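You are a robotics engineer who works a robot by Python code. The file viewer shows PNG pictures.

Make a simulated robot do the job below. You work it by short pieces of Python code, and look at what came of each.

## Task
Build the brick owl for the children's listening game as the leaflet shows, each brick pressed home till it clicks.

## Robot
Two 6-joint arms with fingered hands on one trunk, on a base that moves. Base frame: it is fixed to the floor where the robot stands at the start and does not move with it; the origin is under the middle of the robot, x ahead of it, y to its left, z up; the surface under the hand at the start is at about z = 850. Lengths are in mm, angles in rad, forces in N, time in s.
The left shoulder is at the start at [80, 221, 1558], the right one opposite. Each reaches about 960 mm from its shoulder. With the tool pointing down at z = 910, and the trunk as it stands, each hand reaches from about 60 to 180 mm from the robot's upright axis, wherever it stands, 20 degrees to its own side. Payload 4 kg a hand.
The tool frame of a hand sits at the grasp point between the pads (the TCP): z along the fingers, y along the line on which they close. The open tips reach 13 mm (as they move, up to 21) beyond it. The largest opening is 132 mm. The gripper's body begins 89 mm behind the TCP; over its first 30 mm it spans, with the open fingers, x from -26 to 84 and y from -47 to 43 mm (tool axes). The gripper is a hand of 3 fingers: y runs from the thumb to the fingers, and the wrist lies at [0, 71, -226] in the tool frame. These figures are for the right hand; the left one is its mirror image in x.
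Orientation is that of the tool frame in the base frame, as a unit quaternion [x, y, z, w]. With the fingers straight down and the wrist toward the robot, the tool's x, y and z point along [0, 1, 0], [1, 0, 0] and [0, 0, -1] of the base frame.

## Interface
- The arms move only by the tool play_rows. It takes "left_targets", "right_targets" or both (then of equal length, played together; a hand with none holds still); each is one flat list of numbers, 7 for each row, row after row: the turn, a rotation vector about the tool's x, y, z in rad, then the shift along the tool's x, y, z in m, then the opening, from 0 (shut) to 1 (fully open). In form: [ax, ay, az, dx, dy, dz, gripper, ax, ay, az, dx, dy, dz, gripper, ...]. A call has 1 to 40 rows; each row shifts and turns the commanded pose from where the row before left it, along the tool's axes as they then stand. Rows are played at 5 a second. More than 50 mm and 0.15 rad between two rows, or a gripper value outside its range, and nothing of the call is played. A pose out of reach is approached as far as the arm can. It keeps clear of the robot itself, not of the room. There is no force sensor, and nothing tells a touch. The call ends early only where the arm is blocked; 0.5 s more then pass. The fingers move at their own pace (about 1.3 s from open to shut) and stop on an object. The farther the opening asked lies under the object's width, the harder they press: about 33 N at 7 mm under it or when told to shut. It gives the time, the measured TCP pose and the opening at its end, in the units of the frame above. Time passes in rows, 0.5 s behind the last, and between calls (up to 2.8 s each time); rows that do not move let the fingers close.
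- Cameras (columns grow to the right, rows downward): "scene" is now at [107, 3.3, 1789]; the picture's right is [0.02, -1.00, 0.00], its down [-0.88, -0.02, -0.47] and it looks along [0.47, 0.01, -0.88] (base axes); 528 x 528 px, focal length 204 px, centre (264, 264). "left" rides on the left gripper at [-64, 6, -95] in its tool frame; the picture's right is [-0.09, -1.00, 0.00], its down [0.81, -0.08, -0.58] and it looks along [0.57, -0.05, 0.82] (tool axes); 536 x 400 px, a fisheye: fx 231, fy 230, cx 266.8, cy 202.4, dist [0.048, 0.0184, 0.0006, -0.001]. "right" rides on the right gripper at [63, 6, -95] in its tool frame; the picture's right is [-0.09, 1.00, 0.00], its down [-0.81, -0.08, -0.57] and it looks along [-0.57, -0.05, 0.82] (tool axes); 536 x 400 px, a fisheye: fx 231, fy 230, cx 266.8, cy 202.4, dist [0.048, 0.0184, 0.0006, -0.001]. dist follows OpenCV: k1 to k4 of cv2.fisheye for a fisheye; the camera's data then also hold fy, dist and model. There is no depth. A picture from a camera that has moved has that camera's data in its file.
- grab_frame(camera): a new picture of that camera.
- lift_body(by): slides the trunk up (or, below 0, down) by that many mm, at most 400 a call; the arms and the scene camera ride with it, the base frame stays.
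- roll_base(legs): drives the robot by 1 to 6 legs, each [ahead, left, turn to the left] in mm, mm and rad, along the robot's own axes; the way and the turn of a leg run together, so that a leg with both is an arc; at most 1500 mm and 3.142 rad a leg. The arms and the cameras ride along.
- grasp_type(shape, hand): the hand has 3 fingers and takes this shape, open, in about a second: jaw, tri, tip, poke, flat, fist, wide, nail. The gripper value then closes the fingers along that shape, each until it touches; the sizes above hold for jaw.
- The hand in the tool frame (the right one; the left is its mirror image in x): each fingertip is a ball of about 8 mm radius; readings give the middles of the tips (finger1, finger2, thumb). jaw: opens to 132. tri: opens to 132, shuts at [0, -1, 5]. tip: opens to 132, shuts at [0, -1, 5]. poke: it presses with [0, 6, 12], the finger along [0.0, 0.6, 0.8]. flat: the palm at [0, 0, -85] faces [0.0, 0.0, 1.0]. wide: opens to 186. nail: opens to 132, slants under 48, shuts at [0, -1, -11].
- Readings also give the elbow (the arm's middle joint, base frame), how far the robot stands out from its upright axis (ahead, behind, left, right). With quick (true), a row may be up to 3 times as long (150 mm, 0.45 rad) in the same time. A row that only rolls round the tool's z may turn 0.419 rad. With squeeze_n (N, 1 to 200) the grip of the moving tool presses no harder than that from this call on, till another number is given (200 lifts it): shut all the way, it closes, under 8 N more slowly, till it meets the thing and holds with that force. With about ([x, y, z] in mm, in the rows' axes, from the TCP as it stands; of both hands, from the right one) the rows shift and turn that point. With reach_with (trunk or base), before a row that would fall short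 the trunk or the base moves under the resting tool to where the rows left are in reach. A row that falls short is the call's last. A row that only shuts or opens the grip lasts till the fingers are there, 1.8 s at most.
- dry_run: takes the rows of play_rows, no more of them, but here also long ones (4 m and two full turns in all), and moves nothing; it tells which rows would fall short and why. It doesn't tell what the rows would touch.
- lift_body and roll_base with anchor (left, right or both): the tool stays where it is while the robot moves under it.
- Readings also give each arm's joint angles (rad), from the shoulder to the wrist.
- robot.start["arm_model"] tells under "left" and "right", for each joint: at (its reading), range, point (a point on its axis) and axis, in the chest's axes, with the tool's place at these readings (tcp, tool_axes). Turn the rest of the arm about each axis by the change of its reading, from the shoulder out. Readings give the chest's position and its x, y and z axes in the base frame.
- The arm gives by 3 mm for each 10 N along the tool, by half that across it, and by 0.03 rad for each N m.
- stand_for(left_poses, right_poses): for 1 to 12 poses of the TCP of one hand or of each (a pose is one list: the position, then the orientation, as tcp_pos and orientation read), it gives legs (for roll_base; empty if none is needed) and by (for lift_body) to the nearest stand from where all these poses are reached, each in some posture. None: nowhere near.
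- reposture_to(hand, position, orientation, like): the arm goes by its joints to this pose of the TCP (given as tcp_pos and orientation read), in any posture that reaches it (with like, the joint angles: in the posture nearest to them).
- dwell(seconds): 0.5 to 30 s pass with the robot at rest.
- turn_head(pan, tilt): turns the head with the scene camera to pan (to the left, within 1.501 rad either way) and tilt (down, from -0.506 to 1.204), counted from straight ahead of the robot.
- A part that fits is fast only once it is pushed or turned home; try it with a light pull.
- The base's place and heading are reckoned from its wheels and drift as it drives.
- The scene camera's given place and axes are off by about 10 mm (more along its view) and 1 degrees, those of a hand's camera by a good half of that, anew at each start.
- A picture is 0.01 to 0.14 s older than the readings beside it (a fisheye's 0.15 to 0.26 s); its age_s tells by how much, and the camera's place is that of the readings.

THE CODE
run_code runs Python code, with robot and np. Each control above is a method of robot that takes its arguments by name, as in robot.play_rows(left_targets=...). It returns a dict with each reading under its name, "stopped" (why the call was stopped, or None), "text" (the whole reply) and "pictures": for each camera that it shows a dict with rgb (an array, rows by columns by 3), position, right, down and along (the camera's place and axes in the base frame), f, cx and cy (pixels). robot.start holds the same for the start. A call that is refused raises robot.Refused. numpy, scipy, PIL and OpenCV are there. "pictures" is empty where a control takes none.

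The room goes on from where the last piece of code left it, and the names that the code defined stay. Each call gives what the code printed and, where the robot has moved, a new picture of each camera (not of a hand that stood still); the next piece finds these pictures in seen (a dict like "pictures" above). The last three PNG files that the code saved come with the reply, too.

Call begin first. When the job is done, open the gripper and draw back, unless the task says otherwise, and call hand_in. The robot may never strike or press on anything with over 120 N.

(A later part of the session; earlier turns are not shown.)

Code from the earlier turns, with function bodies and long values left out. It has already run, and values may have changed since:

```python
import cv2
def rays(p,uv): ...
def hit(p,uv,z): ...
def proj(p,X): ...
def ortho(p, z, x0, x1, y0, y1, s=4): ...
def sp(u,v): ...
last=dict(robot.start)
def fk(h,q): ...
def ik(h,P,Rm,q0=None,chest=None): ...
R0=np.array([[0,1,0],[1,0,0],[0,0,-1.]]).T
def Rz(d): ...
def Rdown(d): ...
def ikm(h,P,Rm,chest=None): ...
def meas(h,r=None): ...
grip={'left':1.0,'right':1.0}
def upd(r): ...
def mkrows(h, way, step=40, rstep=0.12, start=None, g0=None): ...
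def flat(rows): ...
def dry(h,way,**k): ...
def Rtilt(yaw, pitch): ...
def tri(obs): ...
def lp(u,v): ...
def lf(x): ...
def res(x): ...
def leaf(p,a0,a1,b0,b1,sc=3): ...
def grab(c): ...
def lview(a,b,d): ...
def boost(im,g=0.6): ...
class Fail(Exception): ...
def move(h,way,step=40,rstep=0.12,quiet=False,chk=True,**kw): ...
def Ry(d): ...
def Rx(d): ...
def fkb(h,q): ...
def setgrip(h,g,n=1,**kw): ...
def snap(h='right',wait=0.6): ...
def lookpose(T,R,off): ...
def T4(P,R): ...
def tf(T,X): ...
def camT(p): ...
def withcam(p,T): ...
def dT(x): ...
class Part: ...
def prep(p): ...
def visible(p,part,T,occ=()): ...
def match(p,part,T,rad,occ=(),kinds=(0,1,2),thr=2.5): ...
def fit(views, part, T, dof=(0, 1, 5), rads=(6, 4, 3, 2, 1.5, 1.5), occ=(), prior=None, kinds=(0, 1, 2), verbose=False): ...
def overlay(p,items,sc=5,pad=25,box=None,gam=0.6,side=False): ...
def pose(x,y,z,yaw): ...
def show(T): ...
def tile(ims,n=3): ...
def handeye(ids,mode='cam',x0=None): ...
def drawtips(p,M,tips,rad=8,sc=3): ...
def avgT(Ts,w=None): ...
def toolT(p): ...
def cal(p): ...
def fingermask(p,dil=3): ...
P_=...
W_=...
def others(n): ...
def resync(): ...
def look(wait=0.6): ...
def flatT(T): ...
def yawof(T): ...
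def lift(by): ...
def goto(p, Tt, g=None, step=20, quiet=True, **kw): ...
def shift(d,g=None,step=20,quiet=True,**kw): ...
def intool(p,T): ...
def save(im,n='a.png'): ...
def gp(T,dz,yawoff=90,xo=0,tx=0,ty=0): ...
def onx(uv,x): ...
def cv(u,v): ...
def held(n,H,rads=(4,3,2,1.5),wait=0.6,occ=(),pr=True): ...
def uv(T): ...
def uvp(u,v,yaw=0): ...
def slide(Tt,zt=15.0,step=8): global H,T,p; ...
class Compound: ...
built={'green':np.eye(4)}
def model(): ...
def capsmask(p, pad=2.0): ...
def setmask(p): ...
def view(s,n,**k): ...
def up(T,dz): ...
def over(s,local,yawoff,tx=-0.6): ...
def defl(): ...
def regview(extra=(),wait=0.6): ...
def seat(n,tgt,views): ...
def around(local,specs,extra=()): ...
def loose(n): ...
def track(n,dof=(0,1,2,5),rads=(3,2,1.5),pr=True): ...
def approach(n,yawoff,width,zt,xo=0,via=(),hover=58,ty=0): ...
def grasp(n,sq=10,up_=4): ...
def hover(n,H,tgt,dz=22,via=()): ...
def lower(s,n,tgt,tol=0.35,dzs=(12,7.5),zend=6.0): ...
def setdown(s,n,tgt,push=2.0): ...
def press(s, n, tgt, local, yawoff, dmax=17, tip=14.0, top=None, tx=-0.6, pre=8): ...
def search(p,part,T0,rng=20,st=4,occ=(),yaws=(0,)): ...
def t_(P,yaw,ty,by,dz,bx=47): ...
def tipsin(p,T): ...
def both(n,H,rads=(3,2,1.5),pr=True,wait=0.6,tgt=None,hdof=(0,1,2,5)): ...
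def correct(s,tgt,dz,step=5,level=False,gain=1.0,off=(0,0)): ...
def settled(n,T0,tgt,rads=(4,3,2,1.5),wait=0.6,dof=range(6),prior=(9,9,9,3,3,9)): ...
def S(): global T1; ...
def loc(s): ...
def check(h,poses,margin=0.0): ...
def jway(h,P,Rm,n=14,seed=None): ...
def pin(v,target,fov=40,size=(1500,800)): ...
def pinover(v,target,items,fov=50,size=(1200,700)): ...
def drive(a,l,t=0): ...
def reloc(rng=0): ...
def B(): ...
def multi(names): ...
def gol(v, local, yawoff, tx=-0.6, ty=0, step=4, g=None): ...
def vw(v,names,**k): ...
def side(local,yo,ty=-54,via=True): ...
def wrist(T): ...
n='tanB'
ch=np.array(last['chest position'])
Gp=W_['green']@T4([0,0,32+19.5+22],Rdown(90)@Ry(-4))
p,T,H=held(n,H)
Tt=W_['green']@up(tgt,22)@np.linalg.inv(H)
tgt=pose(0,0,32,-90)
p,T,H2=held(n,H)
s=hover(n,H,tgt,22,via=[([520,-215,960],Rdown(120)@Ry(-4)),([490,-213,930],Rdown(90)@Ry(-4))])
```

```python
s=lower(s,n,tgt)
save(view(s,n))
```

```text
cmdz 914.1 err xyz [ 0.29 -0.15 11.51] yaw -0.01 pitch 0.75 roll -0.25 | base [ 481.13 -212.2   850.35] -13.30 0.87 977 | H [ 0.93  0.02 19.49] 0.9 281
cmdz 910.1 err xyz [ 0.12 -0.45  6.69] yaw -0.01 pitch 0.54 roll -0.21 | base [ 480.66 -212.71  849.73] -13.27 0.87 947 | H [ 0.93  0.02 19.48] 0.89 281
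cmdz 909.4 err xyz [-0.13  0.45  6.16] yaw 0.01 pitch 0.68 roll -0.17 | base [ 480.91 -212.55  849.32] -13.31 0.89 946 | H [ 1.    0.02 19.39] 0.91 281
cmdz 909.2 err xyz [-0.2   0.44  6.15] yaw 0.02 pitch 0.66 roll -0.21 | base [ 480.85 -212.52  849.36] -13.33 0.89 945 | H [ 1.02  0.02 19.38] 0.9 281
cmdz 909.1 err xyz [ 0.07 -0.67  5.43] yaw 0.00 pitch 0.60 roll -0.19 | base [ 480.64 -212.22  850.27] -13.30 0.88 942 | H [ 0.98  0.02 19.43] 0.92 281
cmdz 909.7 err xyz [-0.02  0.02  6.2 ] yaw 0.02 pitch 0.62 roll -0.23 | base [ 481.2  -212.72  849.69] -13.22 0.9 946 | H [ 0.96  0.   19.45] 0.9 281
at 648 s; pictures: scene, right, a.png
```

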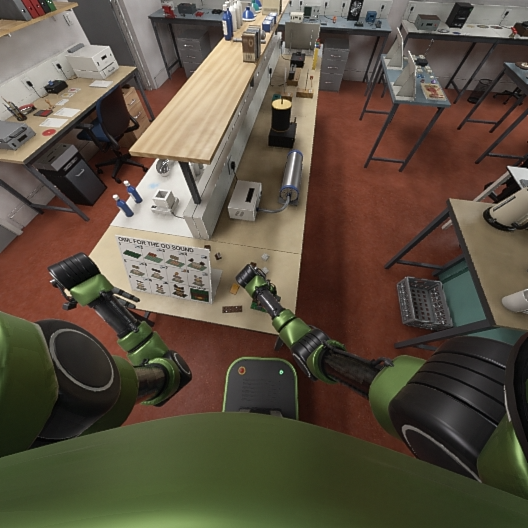

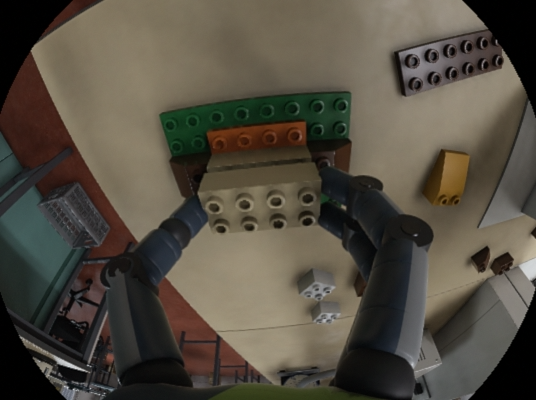

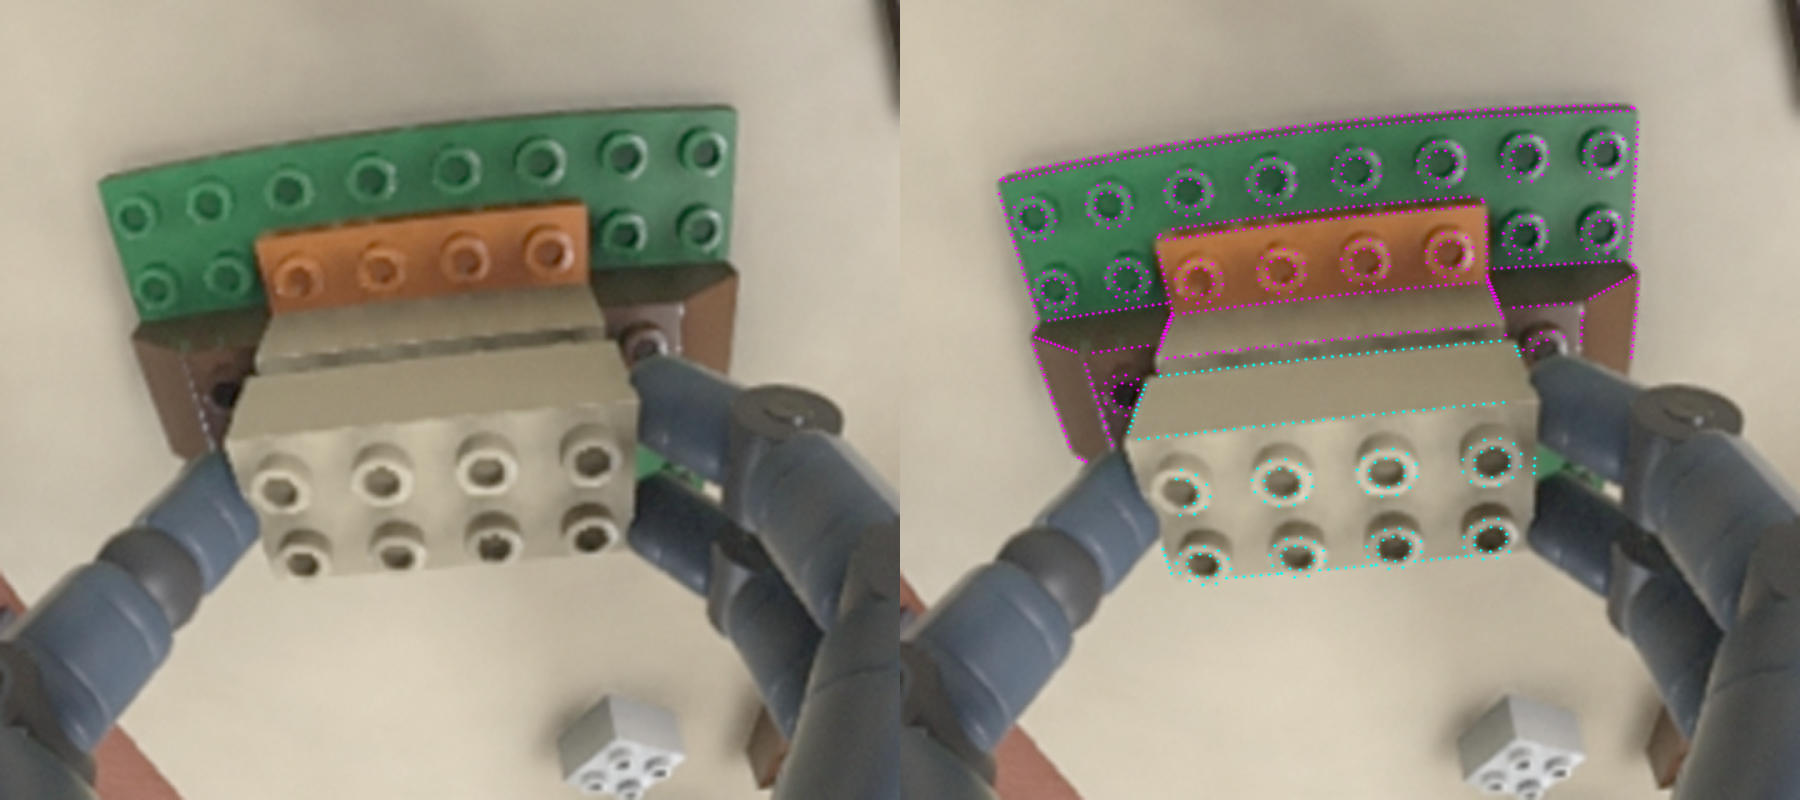

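```python
s=setdown(s,n,tgt,push=2.5)
save(view(s,n))
```

```text
cmdz 907.7 err xyz [ 0.69 -0.14  4.84] yaw 0.02 pitch 0.64 roll -0.15 | base [ 481.39 -212.67  849.54] -13.27 0.9 945 | H [ 0.97  0.01 19.44] 0.89 281
cmdz 905.2 err xyz [ 0.18 -0.22  2.98] yaw -0.14 pitch 0.59 roll -0.17 | base [ 480.75 -212.29  849.58] -13.18 0.88 934 | H [ 1.04  0.05 19.15] 0.89 282
   defl -1.2
at 651 s; pictures: scene, right, a.png
```

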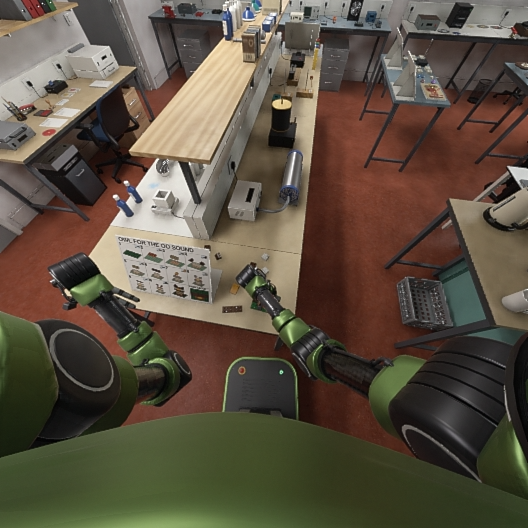

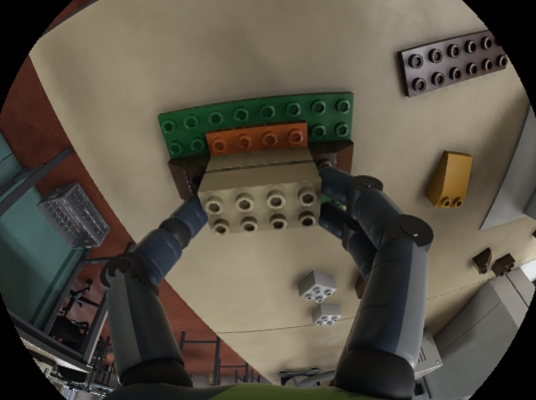

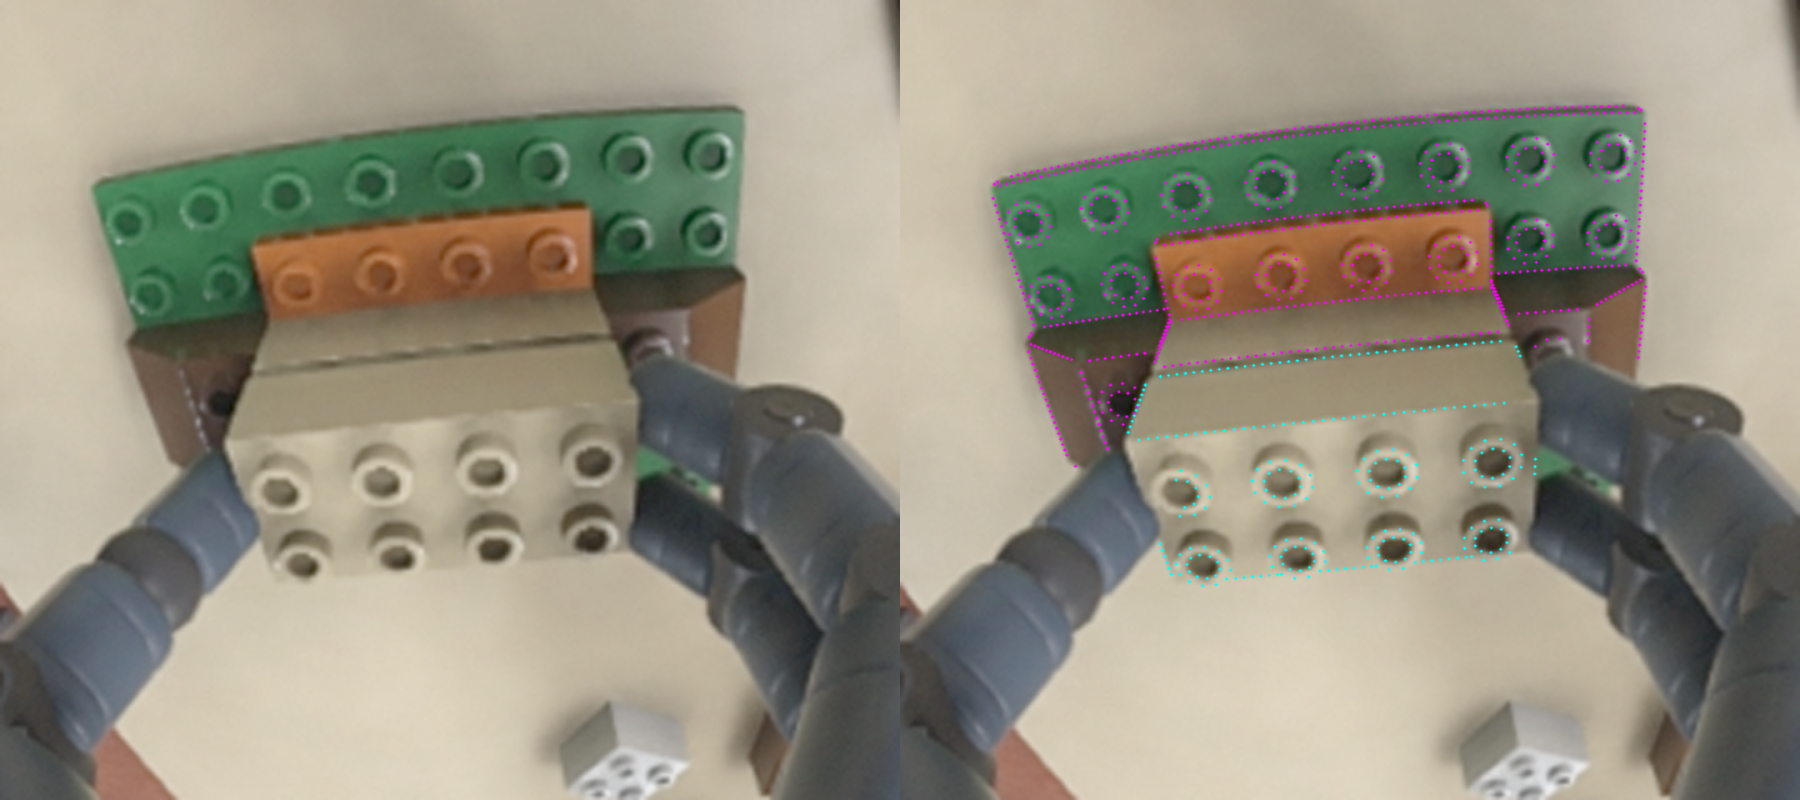

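```python
shift([0,0,-2],step=1.0); s=both(n,s['H'],tgt=tgt); print(defl())
shift([0,0,1.0],step=1.0)
setgrip('right',74/132)
s=settled(n,s['rel'],tgt)
for z in (70,80,90):
  for yo in (90,95):
    Gp=over(s,[0,0,z],yo); print(z,yo,ikm('right',Gp[:3,3],Gp[:3,:3]))
```

```text
cmdz 903.2 err xyz [ 0.35 -0.22  2.77] yaw -0.18 pitch 0.70 roll -0.20 | base [ 480.73 -212.28  849.53] -13.20 0.88 933 | H [ 0.98  0.01 19.02] 0.92 281
0.5490628761184553
cmdz 904.2 err xyz [ 0.22 -0.09  3.08] yaw -0.10 pitch 0.30 roll 0.02 | base [ 481.32 -212.89  849.94] -13.09 0.87 | H [ 0.92  0.27 17.37] 0.91 332
70 90 (array([-0.64,  0.26,  0.  ,  1.19, -0.47, -1.96, -0.78]), np.float64(1.6137758306536176e-13))
70 95 (array([-0.65,  0.24,  0.  ,  1.21, -0.5 , -1.93, -0.86]), np.float64(2.7390182521538287e-13))
80 90 (array([-0.64,  0.25,  0.  ,  1.23, -0.47, -1.99, -0.8 ]), np.float64(1.0613770508261386e-13))
80 95 (array([-0.65,  0.24,  0.  ,  1.25, -0.51, -1.96, -0.87]), np.float64(1.1122858634394912e-13))
90 90 (array([-0.63,  0.24,  0.  ,  1.27,  2.66,  2.01,  2.33]), np.float64(2.3571328285882465))
90 95 (array([-0.65,  0.23,  0.  ,  1.28, -0.52, -1.98, -0.89]), np.float64(1.1584995001115006e-10))
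at 654 s; pictures: scene, right
```

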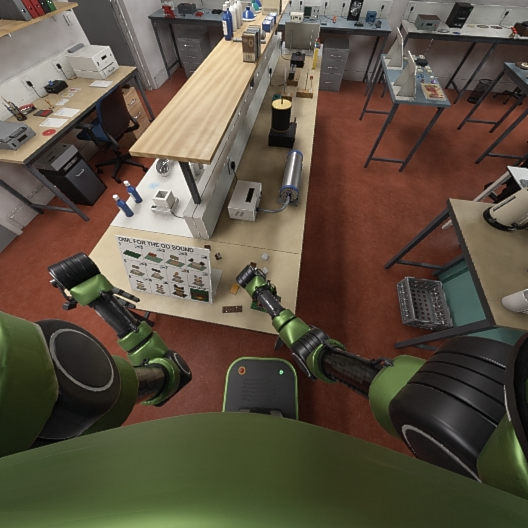

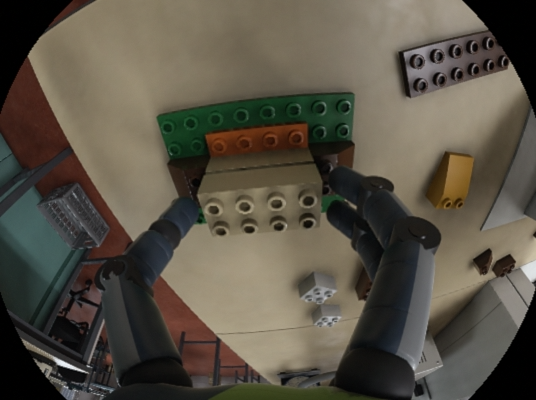

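```python
goto(s['p'],T4(over(s,[0,0,88],93)[:3,3],Rdown(yawof(W_['green'])+93)@Ry(-4)),step=10)
setgrip('right',22/132,squeeze_n=200)
s=settled(n,s['rel'],tgt)
s,ims=press(s,n,tgt,(0,0),90.5,dmax=17,pre=6)
save(tile(ims,2))
```

```text
cmdz 939.7 err xyz [-0.09 -0.36  3.98] yaw -0.34 pitch -0.72 roll -0.25 | base [ 480.79 -212.29  849.25] -13.18 0.87 | H [ 2.98 -0.89 52.35] 0.91 257
cmdz 931.0 err xyz [ 0.16 -0.28  3.67] yaw -0.36 pitch -0.46 roll -0.58 | base [ 481.35 -213.01  850.26] -13.04 0.85 | H [ 1.14 -2.06 43.38] 0.89 237
cmdz 927.7 err xyz [ 0.3  -0.36  3.3 ] yaw -0.34 pitch -0.14 roll -0.47 | base [ 480.75 -212.34  850.32] -13.16 0.85 | H [-1.01  0.73 40.36] 0.9 221
cmdz 922.7 err xyz [ 0.02 -0.21  3.55] yaw -0.56 pitch -0.38 roll -0.21 | base [ 480.65 -212.62  849.42] -13.16 0.85 | H [-0.23  0.78 37.61] 0.92 213
    defl 0.3
cmdz 919.2 err xyz [ 0.14 -0.16  3.16] yaw -0.51 pitch 0.12 roll 1.72 | base [ 480.8  -212.66  849.86] -13.14 0.84 | H [ 0.06  0.89 36.96] 0.9 210
    defl 2.5 [481.6, -213.8, 921.7]
cmdz 915.7 err xyz [-0.19  0.02  2.03] yaw -0.77 pitch 0.74 roll 3.07 | base [ 480.64 -212.24  850.63] -13.06 0.83 | H [ 0.34  1.72 36.6 ] 0.88 208
    defl 5.6 [480.6, -214.1, 921.3]
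cmdz 912.2 err xyz [-0.38  0.    1.18] yaw -0.58 pitch 1.18 roll 1.46 | base [ 480.73 -211.94  849.02] -13.06 0.82 | H [ 0.67  1.99 36.43] 0.82 208
    defl 6.0 [480.1, -213.6, 918.2]
cmdz 908.7 err xyz [-0.56 -0.08  0.91] yaw -0.30 pitch 1.48 roll 1.21 | base [ 480.62 -211.98  849.2 ] -13.03 0.84 | H [ 0.87  1.92 36.91] 0.87 210
    defl 9.7 [480.2, -213.3, 918.4]
cmdz 905.2 err xyz [-0.53 -0.07  0.63] yaw -0.21 pitch 1.40 roll 0.71 | base [ 481.57 -212.32  849.85] -13.04 0.84 | H [ 0.91  1.8  36.63] 0.86 211
    defl 14.5 [481.5, -213.7, 919.7]
cmdz 902.7 err xyz [-0.46 -0.13  0.06] yaw -0.51 pitch 1.67 roll -0.05 | base [ 481.96 -212.17  849.79] -13.08 0.84 | H [ 0.89  1.96 37.03] 0.85 214
    defl 16.9 [481.6, -213.6, 919.6]
at 674 s; pictures: scene, right, a.png
```

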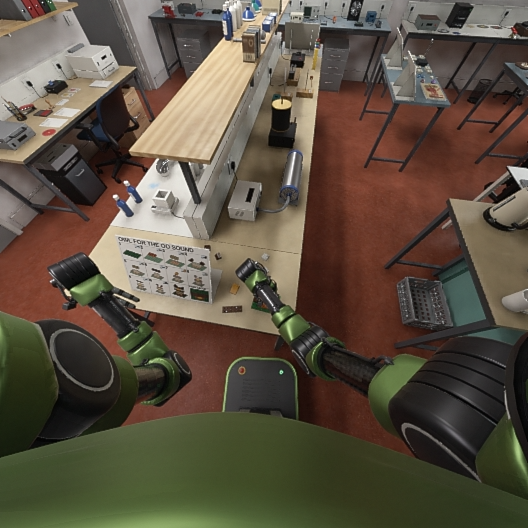

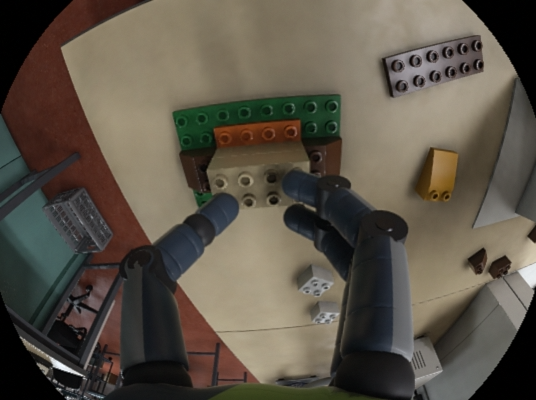

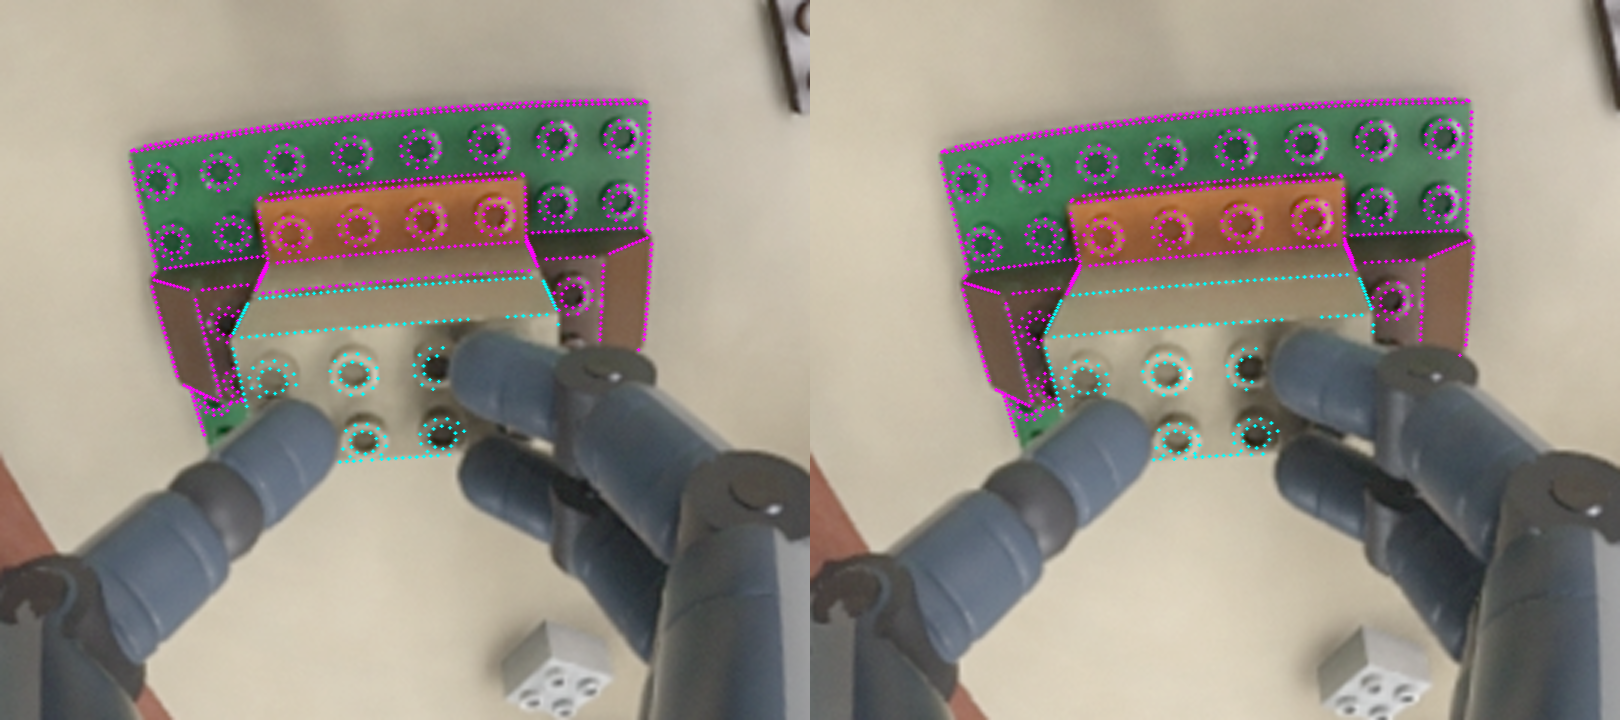

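```python
def loc_(l): return tf(W_['green'],l)
def Rl(yo,ty=0,tx=0): return Rdown(yawof(W_['green'])+yo)@Rx(tx)@Ry(ty)
built['tanB']=tgt
way=[(loc_([-5,0,100]),Rl(92,-15)),(loc_([-10,0,115]),Rl(92,-30))]
move('right',way,step=15,rstep=0.08)
upd(robot.grasp_type(shape='wide',hand='right')); grip['right']=1.0; print(last['right_fingertips'])
v=side([-5,0,50],90)
def sideim(v,box=[140,100,400,290],sc=6,ov=False):
    if ov: return overlay(v,[(model(),np.eye(4))],sc=sc,box=box)
    im=v['rgb'][box[1]:box[3],box[0]:box[2]]; return boost(cv2.resize(im,None,fx=sc,fy=sc,interpolation=cv2.INTER_CUBIC),0.7)
save(sideim(v))
```

```text
right t 675.9 pos [ 470.6 -209.5  963.4] err [-1.62  0.4  -1.39] rot err(deg) [ 0.21 -0.08  0.08] w 23.0
[[12.0, 99.1, -11.3], [-13.0, 99.6, -9.7], [-0.7, -101.8, -13.1]]
0.69 [-130.69   14.07   46.65] [-1.042, 0.115, 0.0, 1.011, -0.93, -1.763, 0.19]
at 679 s; pictures: scene, right, a.png
```

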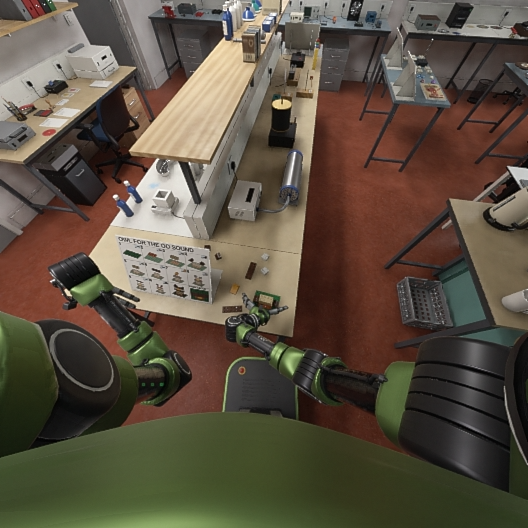

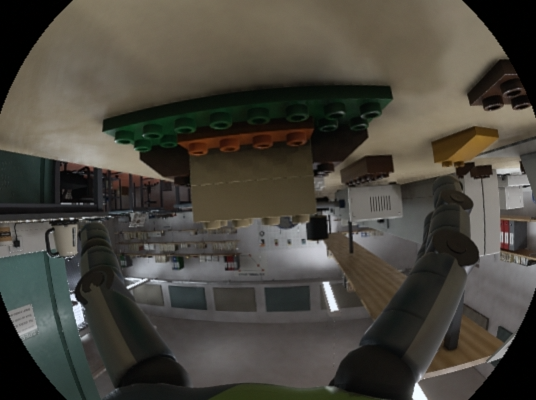

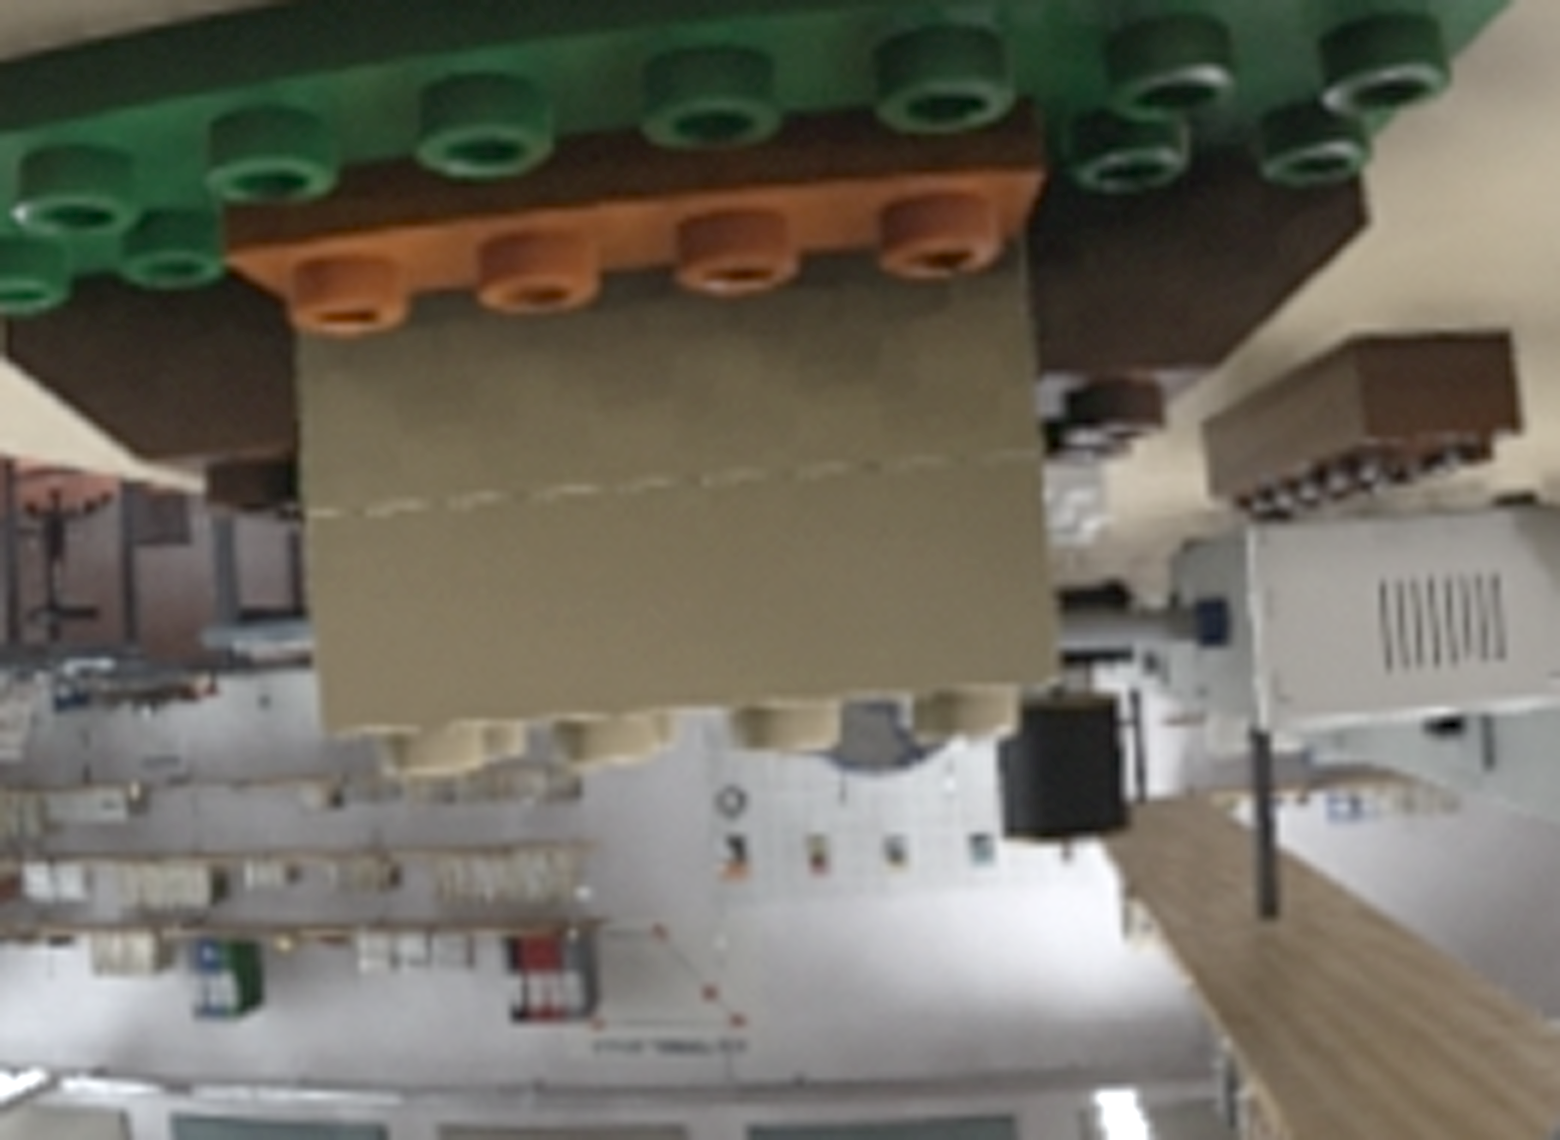

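```python
print(show(W_['green']))
W_['green']=flatT(s['Tb'])
move('right',[(loc_([-10,0,115]),Rl(92,-35))],step=15,rstep=0.08)
upd(robot.grasp_type(shape='jaw',hand='right')); grip['right']=1.0
move('right',[(loc_([20,0,125]),Rl(130,-10)),([600,-160,985],Rdown(165))],step=30)
n='bar'; Gg=gp(W_[n],19.5,180,0,-0.6,0); ch=np.array(last['chest position'])
for dz in (0,-20,-40,-60): print(dz,ikm('right',Gg[:3,3],Gg[:3,:3],ch+[0,0,dz]))
p=look(); save(overlay(p,[(P_[k],W_[k]) for k in ('bar','w1','w2','beak')]+[(model(),W_['green'])],sc=3))
```

```text
xyz [ 482.   -214.74  850.2 ] yaw -12.99 pitch 0.00 roll 0.00
right t 680.8 pos [ 470.4 -211.5  963.9] err [-1.94 -1.56 -1.03] rot err(deg) [-0.05  0.17  0.27] w 185.3
right t 685.3 pos [ 598.4 -157.7  982.7] err [-1.6  2.3 -2.3] rot err(deg) [-0.55  0.15  0.46] w 131.2
0 (array([-0.59,  0.74,  0.  ,  0.21, -0.91, -0.63, -1.63]), np.float64(12.386690745458104))
-20 (array([-0.59,  0.77,  0.  ,  0.21, -0.86, -0.67, -1.69]), np.float64(1.8386763706372404))
-40 (array([-0.6 ,  0.63,  0.  ,  0.55, -0.71, -0.82, -1.9 ]), np.float64(2.1633881152376013e-13))
-60 (array([-0.6 ,  0.58,  0.  ,  0.72, -0.65, -0.9 , -1.99]), np.float64(4.405386191144043e-13))
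at 686 s; pictures: scene, right, a.png
```

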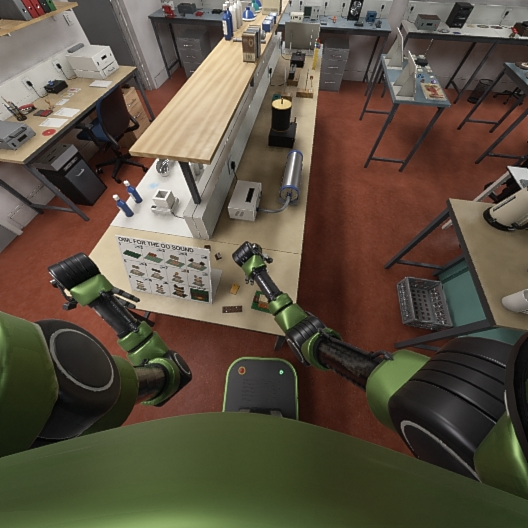

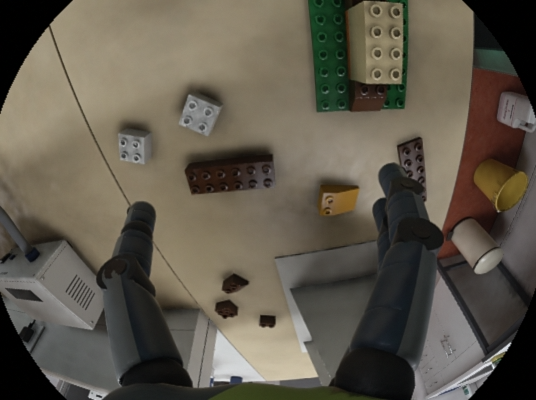

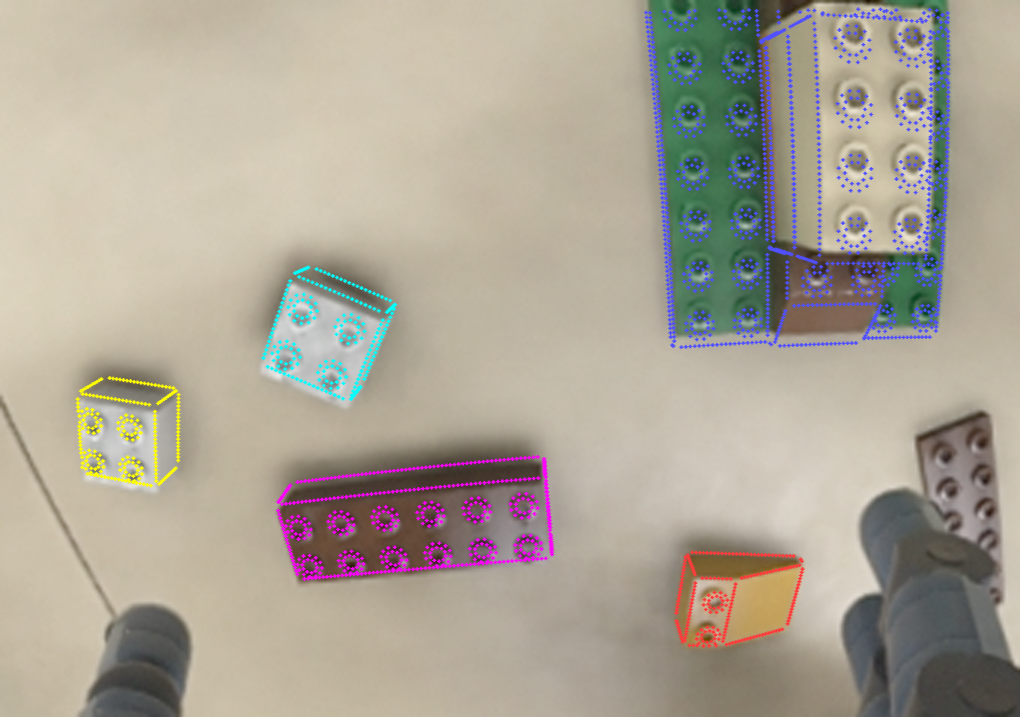

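```python
move('right',[([600,-300,1010],Rdown(160))],step=30)
drive(0,150)
p=reloc(rng=12)
ch=np.array(last['chest position'])
for z in (93,110,130):
    Gp=W_['green']@T4([0,0,z],Rdown(90)); print(z,ikm('right',Gp[:3,3],Gp[:3,:3]))
Gg=gp(W_[n],19.5,180,0,-0.6,0)
for dz in (0,-20,-40,-60): print(dz,ikm('right',Gg[:3,3],Gg[:3,:3],ch+[0,0,dz]))
save(overlay(p,[(P_[k],W_[k]) for k in ('bar','w1','w2','beak')]+[(model(),W_['green'])],sc=3))
```

```text
right t 687.5 pos [ 599.7 -299.1 1009.5] err [-0.3  0.9 -0.5] rot err(deg) [0.   0.   0.05] w 131.2
None [44.3, -54.1, -0.008]
green xyz [ 481.28 -216.66  849.04] yaw -13.02 pitch 0.00 roll 0.00 0.8
93 (array([-0.33,  0.04,  0.  ,  1.52, -0.62, -1.92, -1.13]), np.float64(4.375585723743647e-13))
110 (array([-0.33,  0.04,  0.  ,  1.58, -0.63, -1.96, -1.16]), np.float64(3.8629447947327135e-13))
130 (array([-0.33,  0.04,  0.  ,  1.64, -0.65, -2.  , -1.2 ]), np.float64(5.017882819138645e-11))
0 (array([-0.33,  0.38,  0.  ,  0.84, -0.57, -0.71, -2.22]), np.float64(1.5857286756562205e-13))
-20 (array([-0.33,  0.35,  0.  ,  0.96, -0.52, -0.78, -2.28]), np.float64(2.2362057848602298e-12))
-40 (array([-0.33,  0.33,  0.  ,  1.05, -0.49, -0.84, -2.33]), np.float64(1.9766733506497756e-13))
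-60 (array([-0.33,  0.31,  0.  ,  1.14, -0.46, -0.9 , -2.37]), np.float64(4.0543578547733527e-13))
at 692 s; pictures: scene, right, left, a.png
```

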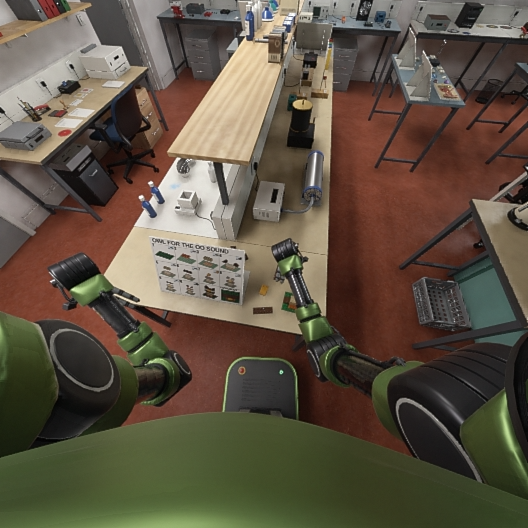

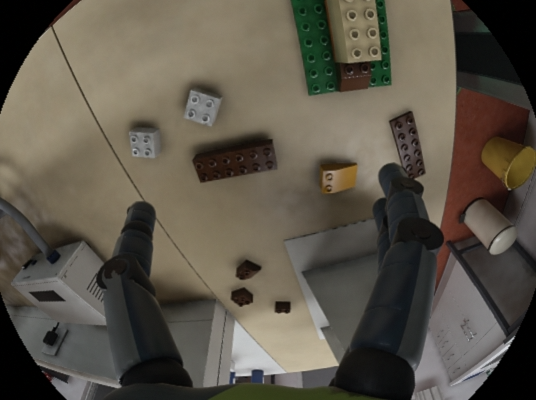

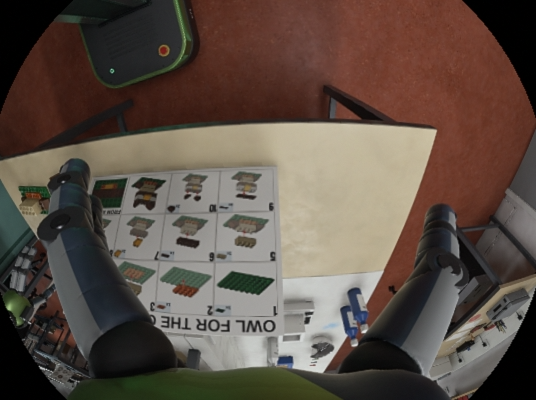

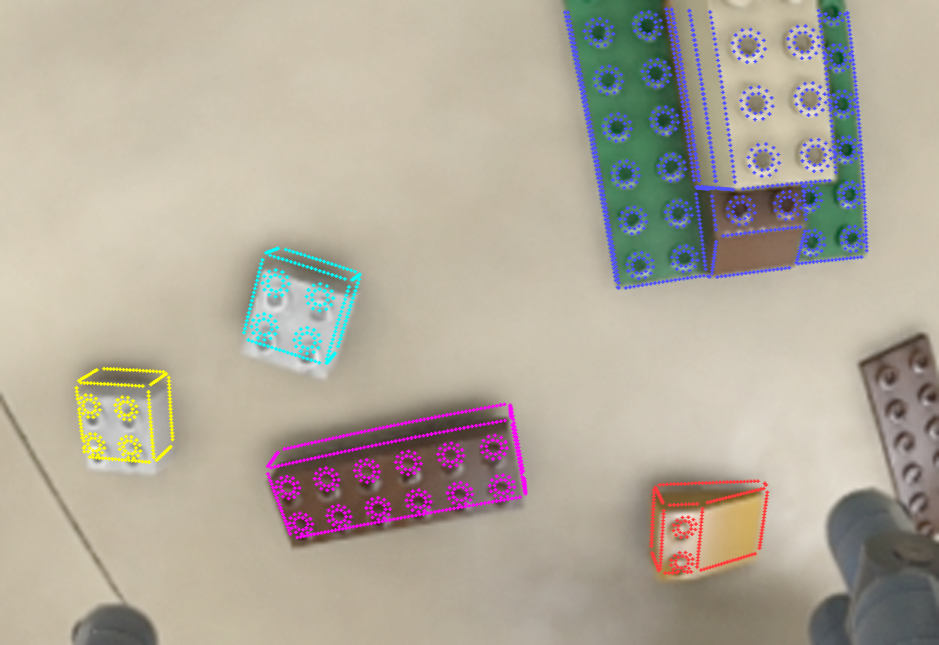

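```python
for k in ('bar','w1','w2','beak','bplate'):
    T,inl=search(p,P_[k],W_[k],rng=8); print(k,show(T),inl)
    if inl>0.6: T[2,3]=849.4; W_[k]=T
n='bar'
p,T=approach(n,180,105,19.5)
save(overlay(p,[(P_[n],T)],side=True,sc=4))
```

```text
bar xyz [ 650.06 -132.01  848.48] yaw -14.67 pitch 0.00 roll 0.00 0.78
w1 xyz [ 649.57 -205.7   849.42] yaw 43.32 pitch 0.00 roll 0.00 0.69
w2 xyz [ 737.5  -205.91  848.34] yaw 56.19 pitch 0.00 roll 0.00 0.91
beak xyz [543.08 -56.7  849.17] yaw 159.03 pitch 0.00 roll 0.00 0.83
bplate xyz [439.12 -53.71 846.28] yaw 95.07 pitch 0.00 roll 0.00 0.83
bar cmd z 907.4 xyz [ 650.36 -132.33  850.06] yaw -14.88 pitch 0.00 roll 0.00 in tool [-0.62 -0.7  57.51] 0.187 0.85 491 w 103.8
bar cmd z 889.9 xyz [ 649.95 -132.54  849.27] yaw -14.85 pitch 0.00 roll 0.00 in tool [-0.21 -0.63 39.31] 0.209 0.86 483 w 103.8
bar cmd z 877.1 xyz [ 650.62 -132.01  849.79] yaw -14.82 pitch 0.00 roll 0.00 in tool [ 1.42  0.69 27.86] 0.184 0.84 481 w 103.8
bar cmd z 868.7 xyz [ 649.43 -131.64  849.34] yaw -14.90 pitch 0.00 roll 0.00 in tool [-0.56 -0.16 18.73] 0.213 0.87 470 w 103.8
at 698 s; pictures: scene, right, a.png
```

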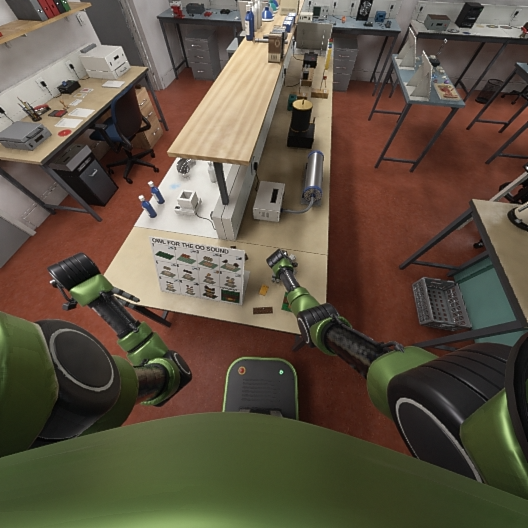

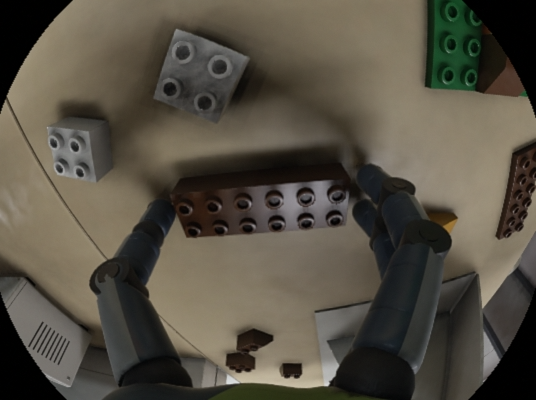

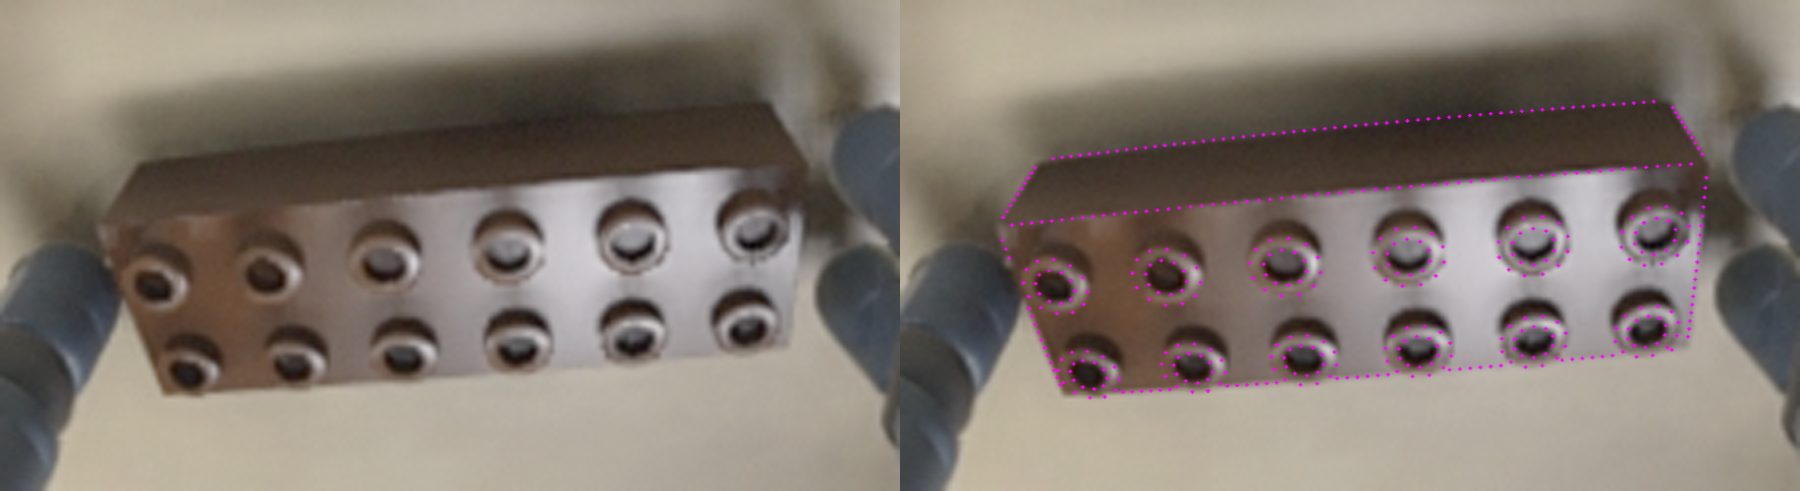

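```python
p,T,H=grasp(n,sq=10)
shift([0,0,40],step=10)
p,T,H=held(n,H)
tgt=pose(0,0,51.2,-90)
Tt=W_['green']@up(tgt,22)@np.linalg.inv(H); print(Tt[:3,3], Tt[:3,1])
assert Tt[1,1]>0.9
s=hover(n,H,tgt,22,via=[([630,-150,960],Rdown(160)),([540,-200,960],Rdown(115)),([490,-214,955],Rdown(85))])
print(last['right_joint angles'])
save(view(s,n))
```

```text
bar cmd z 868.7 xyz [ 649.27 -131.55  849.62] yaw -14.74 pitch 0.00 roll 0.00 in tool [-0.57  0.12 18.66] 0.208 0.9 402 w 89.8
t 701.4 xyz [ 649.55 -131.64  854.26] yaw -14.92 pitch -0.37 roll 0.35 in tool [-0.68  0.13 18.7 ] 0.185 0.86 w 89.8
t 703.3 xyz [ 650.49 -130.63  892.78] yaw -15.04 pitch -0.62 roll 0.72 in tool [-1.09 -0.   19.01] 0.227 0.88 w 89.8
[ 480.49 -216.74  942.15] [0.23 0.97 0.01]
cmdz 942.1 err xyz [ 1.06 -0.25 21.91] yaw 0.19 pitch 0.98 roll -0.10 | base [ 481.17 -216.48  850.43] -13.12 0.81 1135 | H [-0.84  0.16 18.85] 0.85 402
[-0.323, 0.04, 0.0, 1.536, -0.604, -1.92, -1.143]
at 708 s; pictures: scene, right, a.png
```

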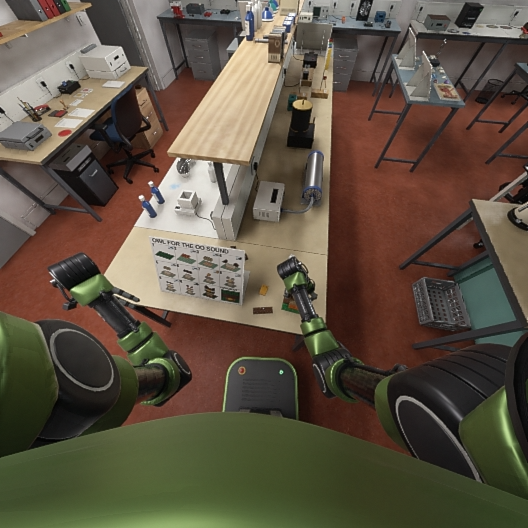

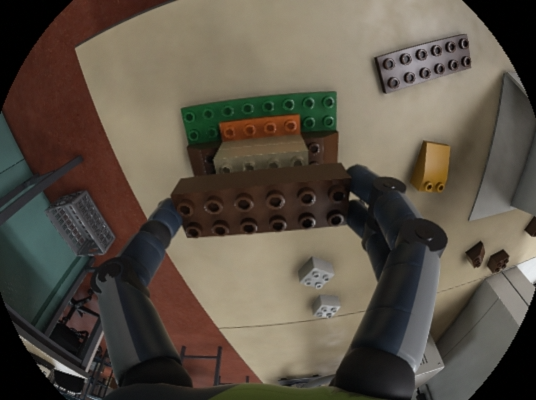

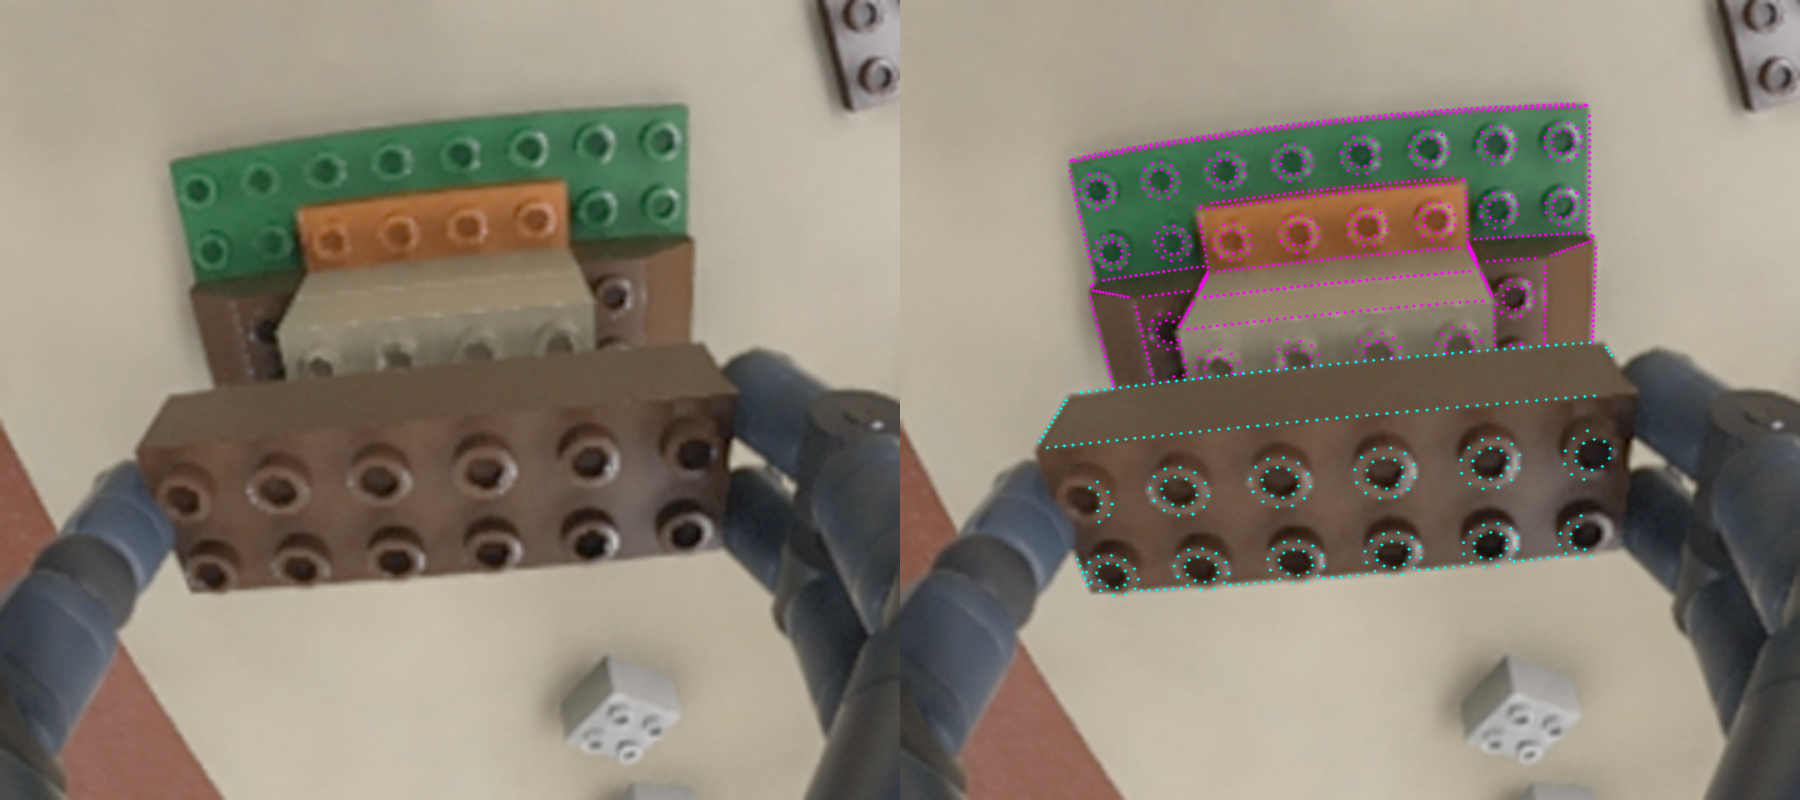

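```python
s=lower(s,n,tgt)
if np.abs(s['err'][:2,3]).max()<0.6: s=setdown(s,n,tgt,push=3.5)
save(view(s,n))
```

```text
cmdz 932.2 err xyz [ 0.01  0.05 12.4 ] yaw 0.23 pitch 0.67 roll 0.20 | base [ 481.56 -215.53  849.54] -13.02 0.8 1058 | H [-0.82  0.16 18.82] 0.85 402
cmdz 927.3 err xyz [-0.3  -0.63  7.23] yaw -0.29 pitch 0.68 roll 0.06 | base [ 481.89 -215.62  849.99] -13.00 0.8 1049 | H [-0.83  0.15 18.82] 0.87 402
cmdz 926.1 err xyz [-0.88 -0.31  6.34] yaw -0.31 pitch 0.21 roll 0.08 | base [ 481.59 -216.45  849.8 ] -12.98 0.8 1041 | H [-0.78  0.2  18.75] 0.81 402
cmdz 925.8 err xyz [0.27 0.46 5.67] yaw 0.20 pitch 0.66 roll -0.07 | base [ 481.43 -214.98  849.61] -13.06 0.8 1048 | H [-0.83  0.16 18.8 ] 0.86 402
cmdz 926.1 err xyz [0.31 0.41 5.57] yaw 0.05 pitch 0.69 roll -0.04 | base [ 481.45 -214.97  849.66] -13.08 0.79 1048 | H [-0.91  0.16 18.88] 0.88 402
cmdz 926.5 err xyz [ 0.28 -0.09  6.02] yaw 0.02 pitch 0.59 roll 0.04 | base [ 481.44 -214.88  849.79] -13.02 0.79 1049 | H [-0.91  0.19 18.85] 0.86 402
cmdz 924.7 err xyz [ 0.35 -0.82  4.82] yaw 0.02 pitch 0.47 roll -0.03 | base [ 481.97 -215.83  849.82] -13.03 0.8 1049 | H [-0.92  0.15 18.89] 0.85 402
cmdz 921.2 err xyz [-0.65 -1.26  3.46] yaw 0.03 pitch 0.83 roll -0.08 | base [ 480.85 -216.34  850.71] -13.04 0.81 1033 | H [-0.52  0.17 18.22] 0.89 403
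   defl 3.3
at 718 s; pictures: scene, right, a.png
```

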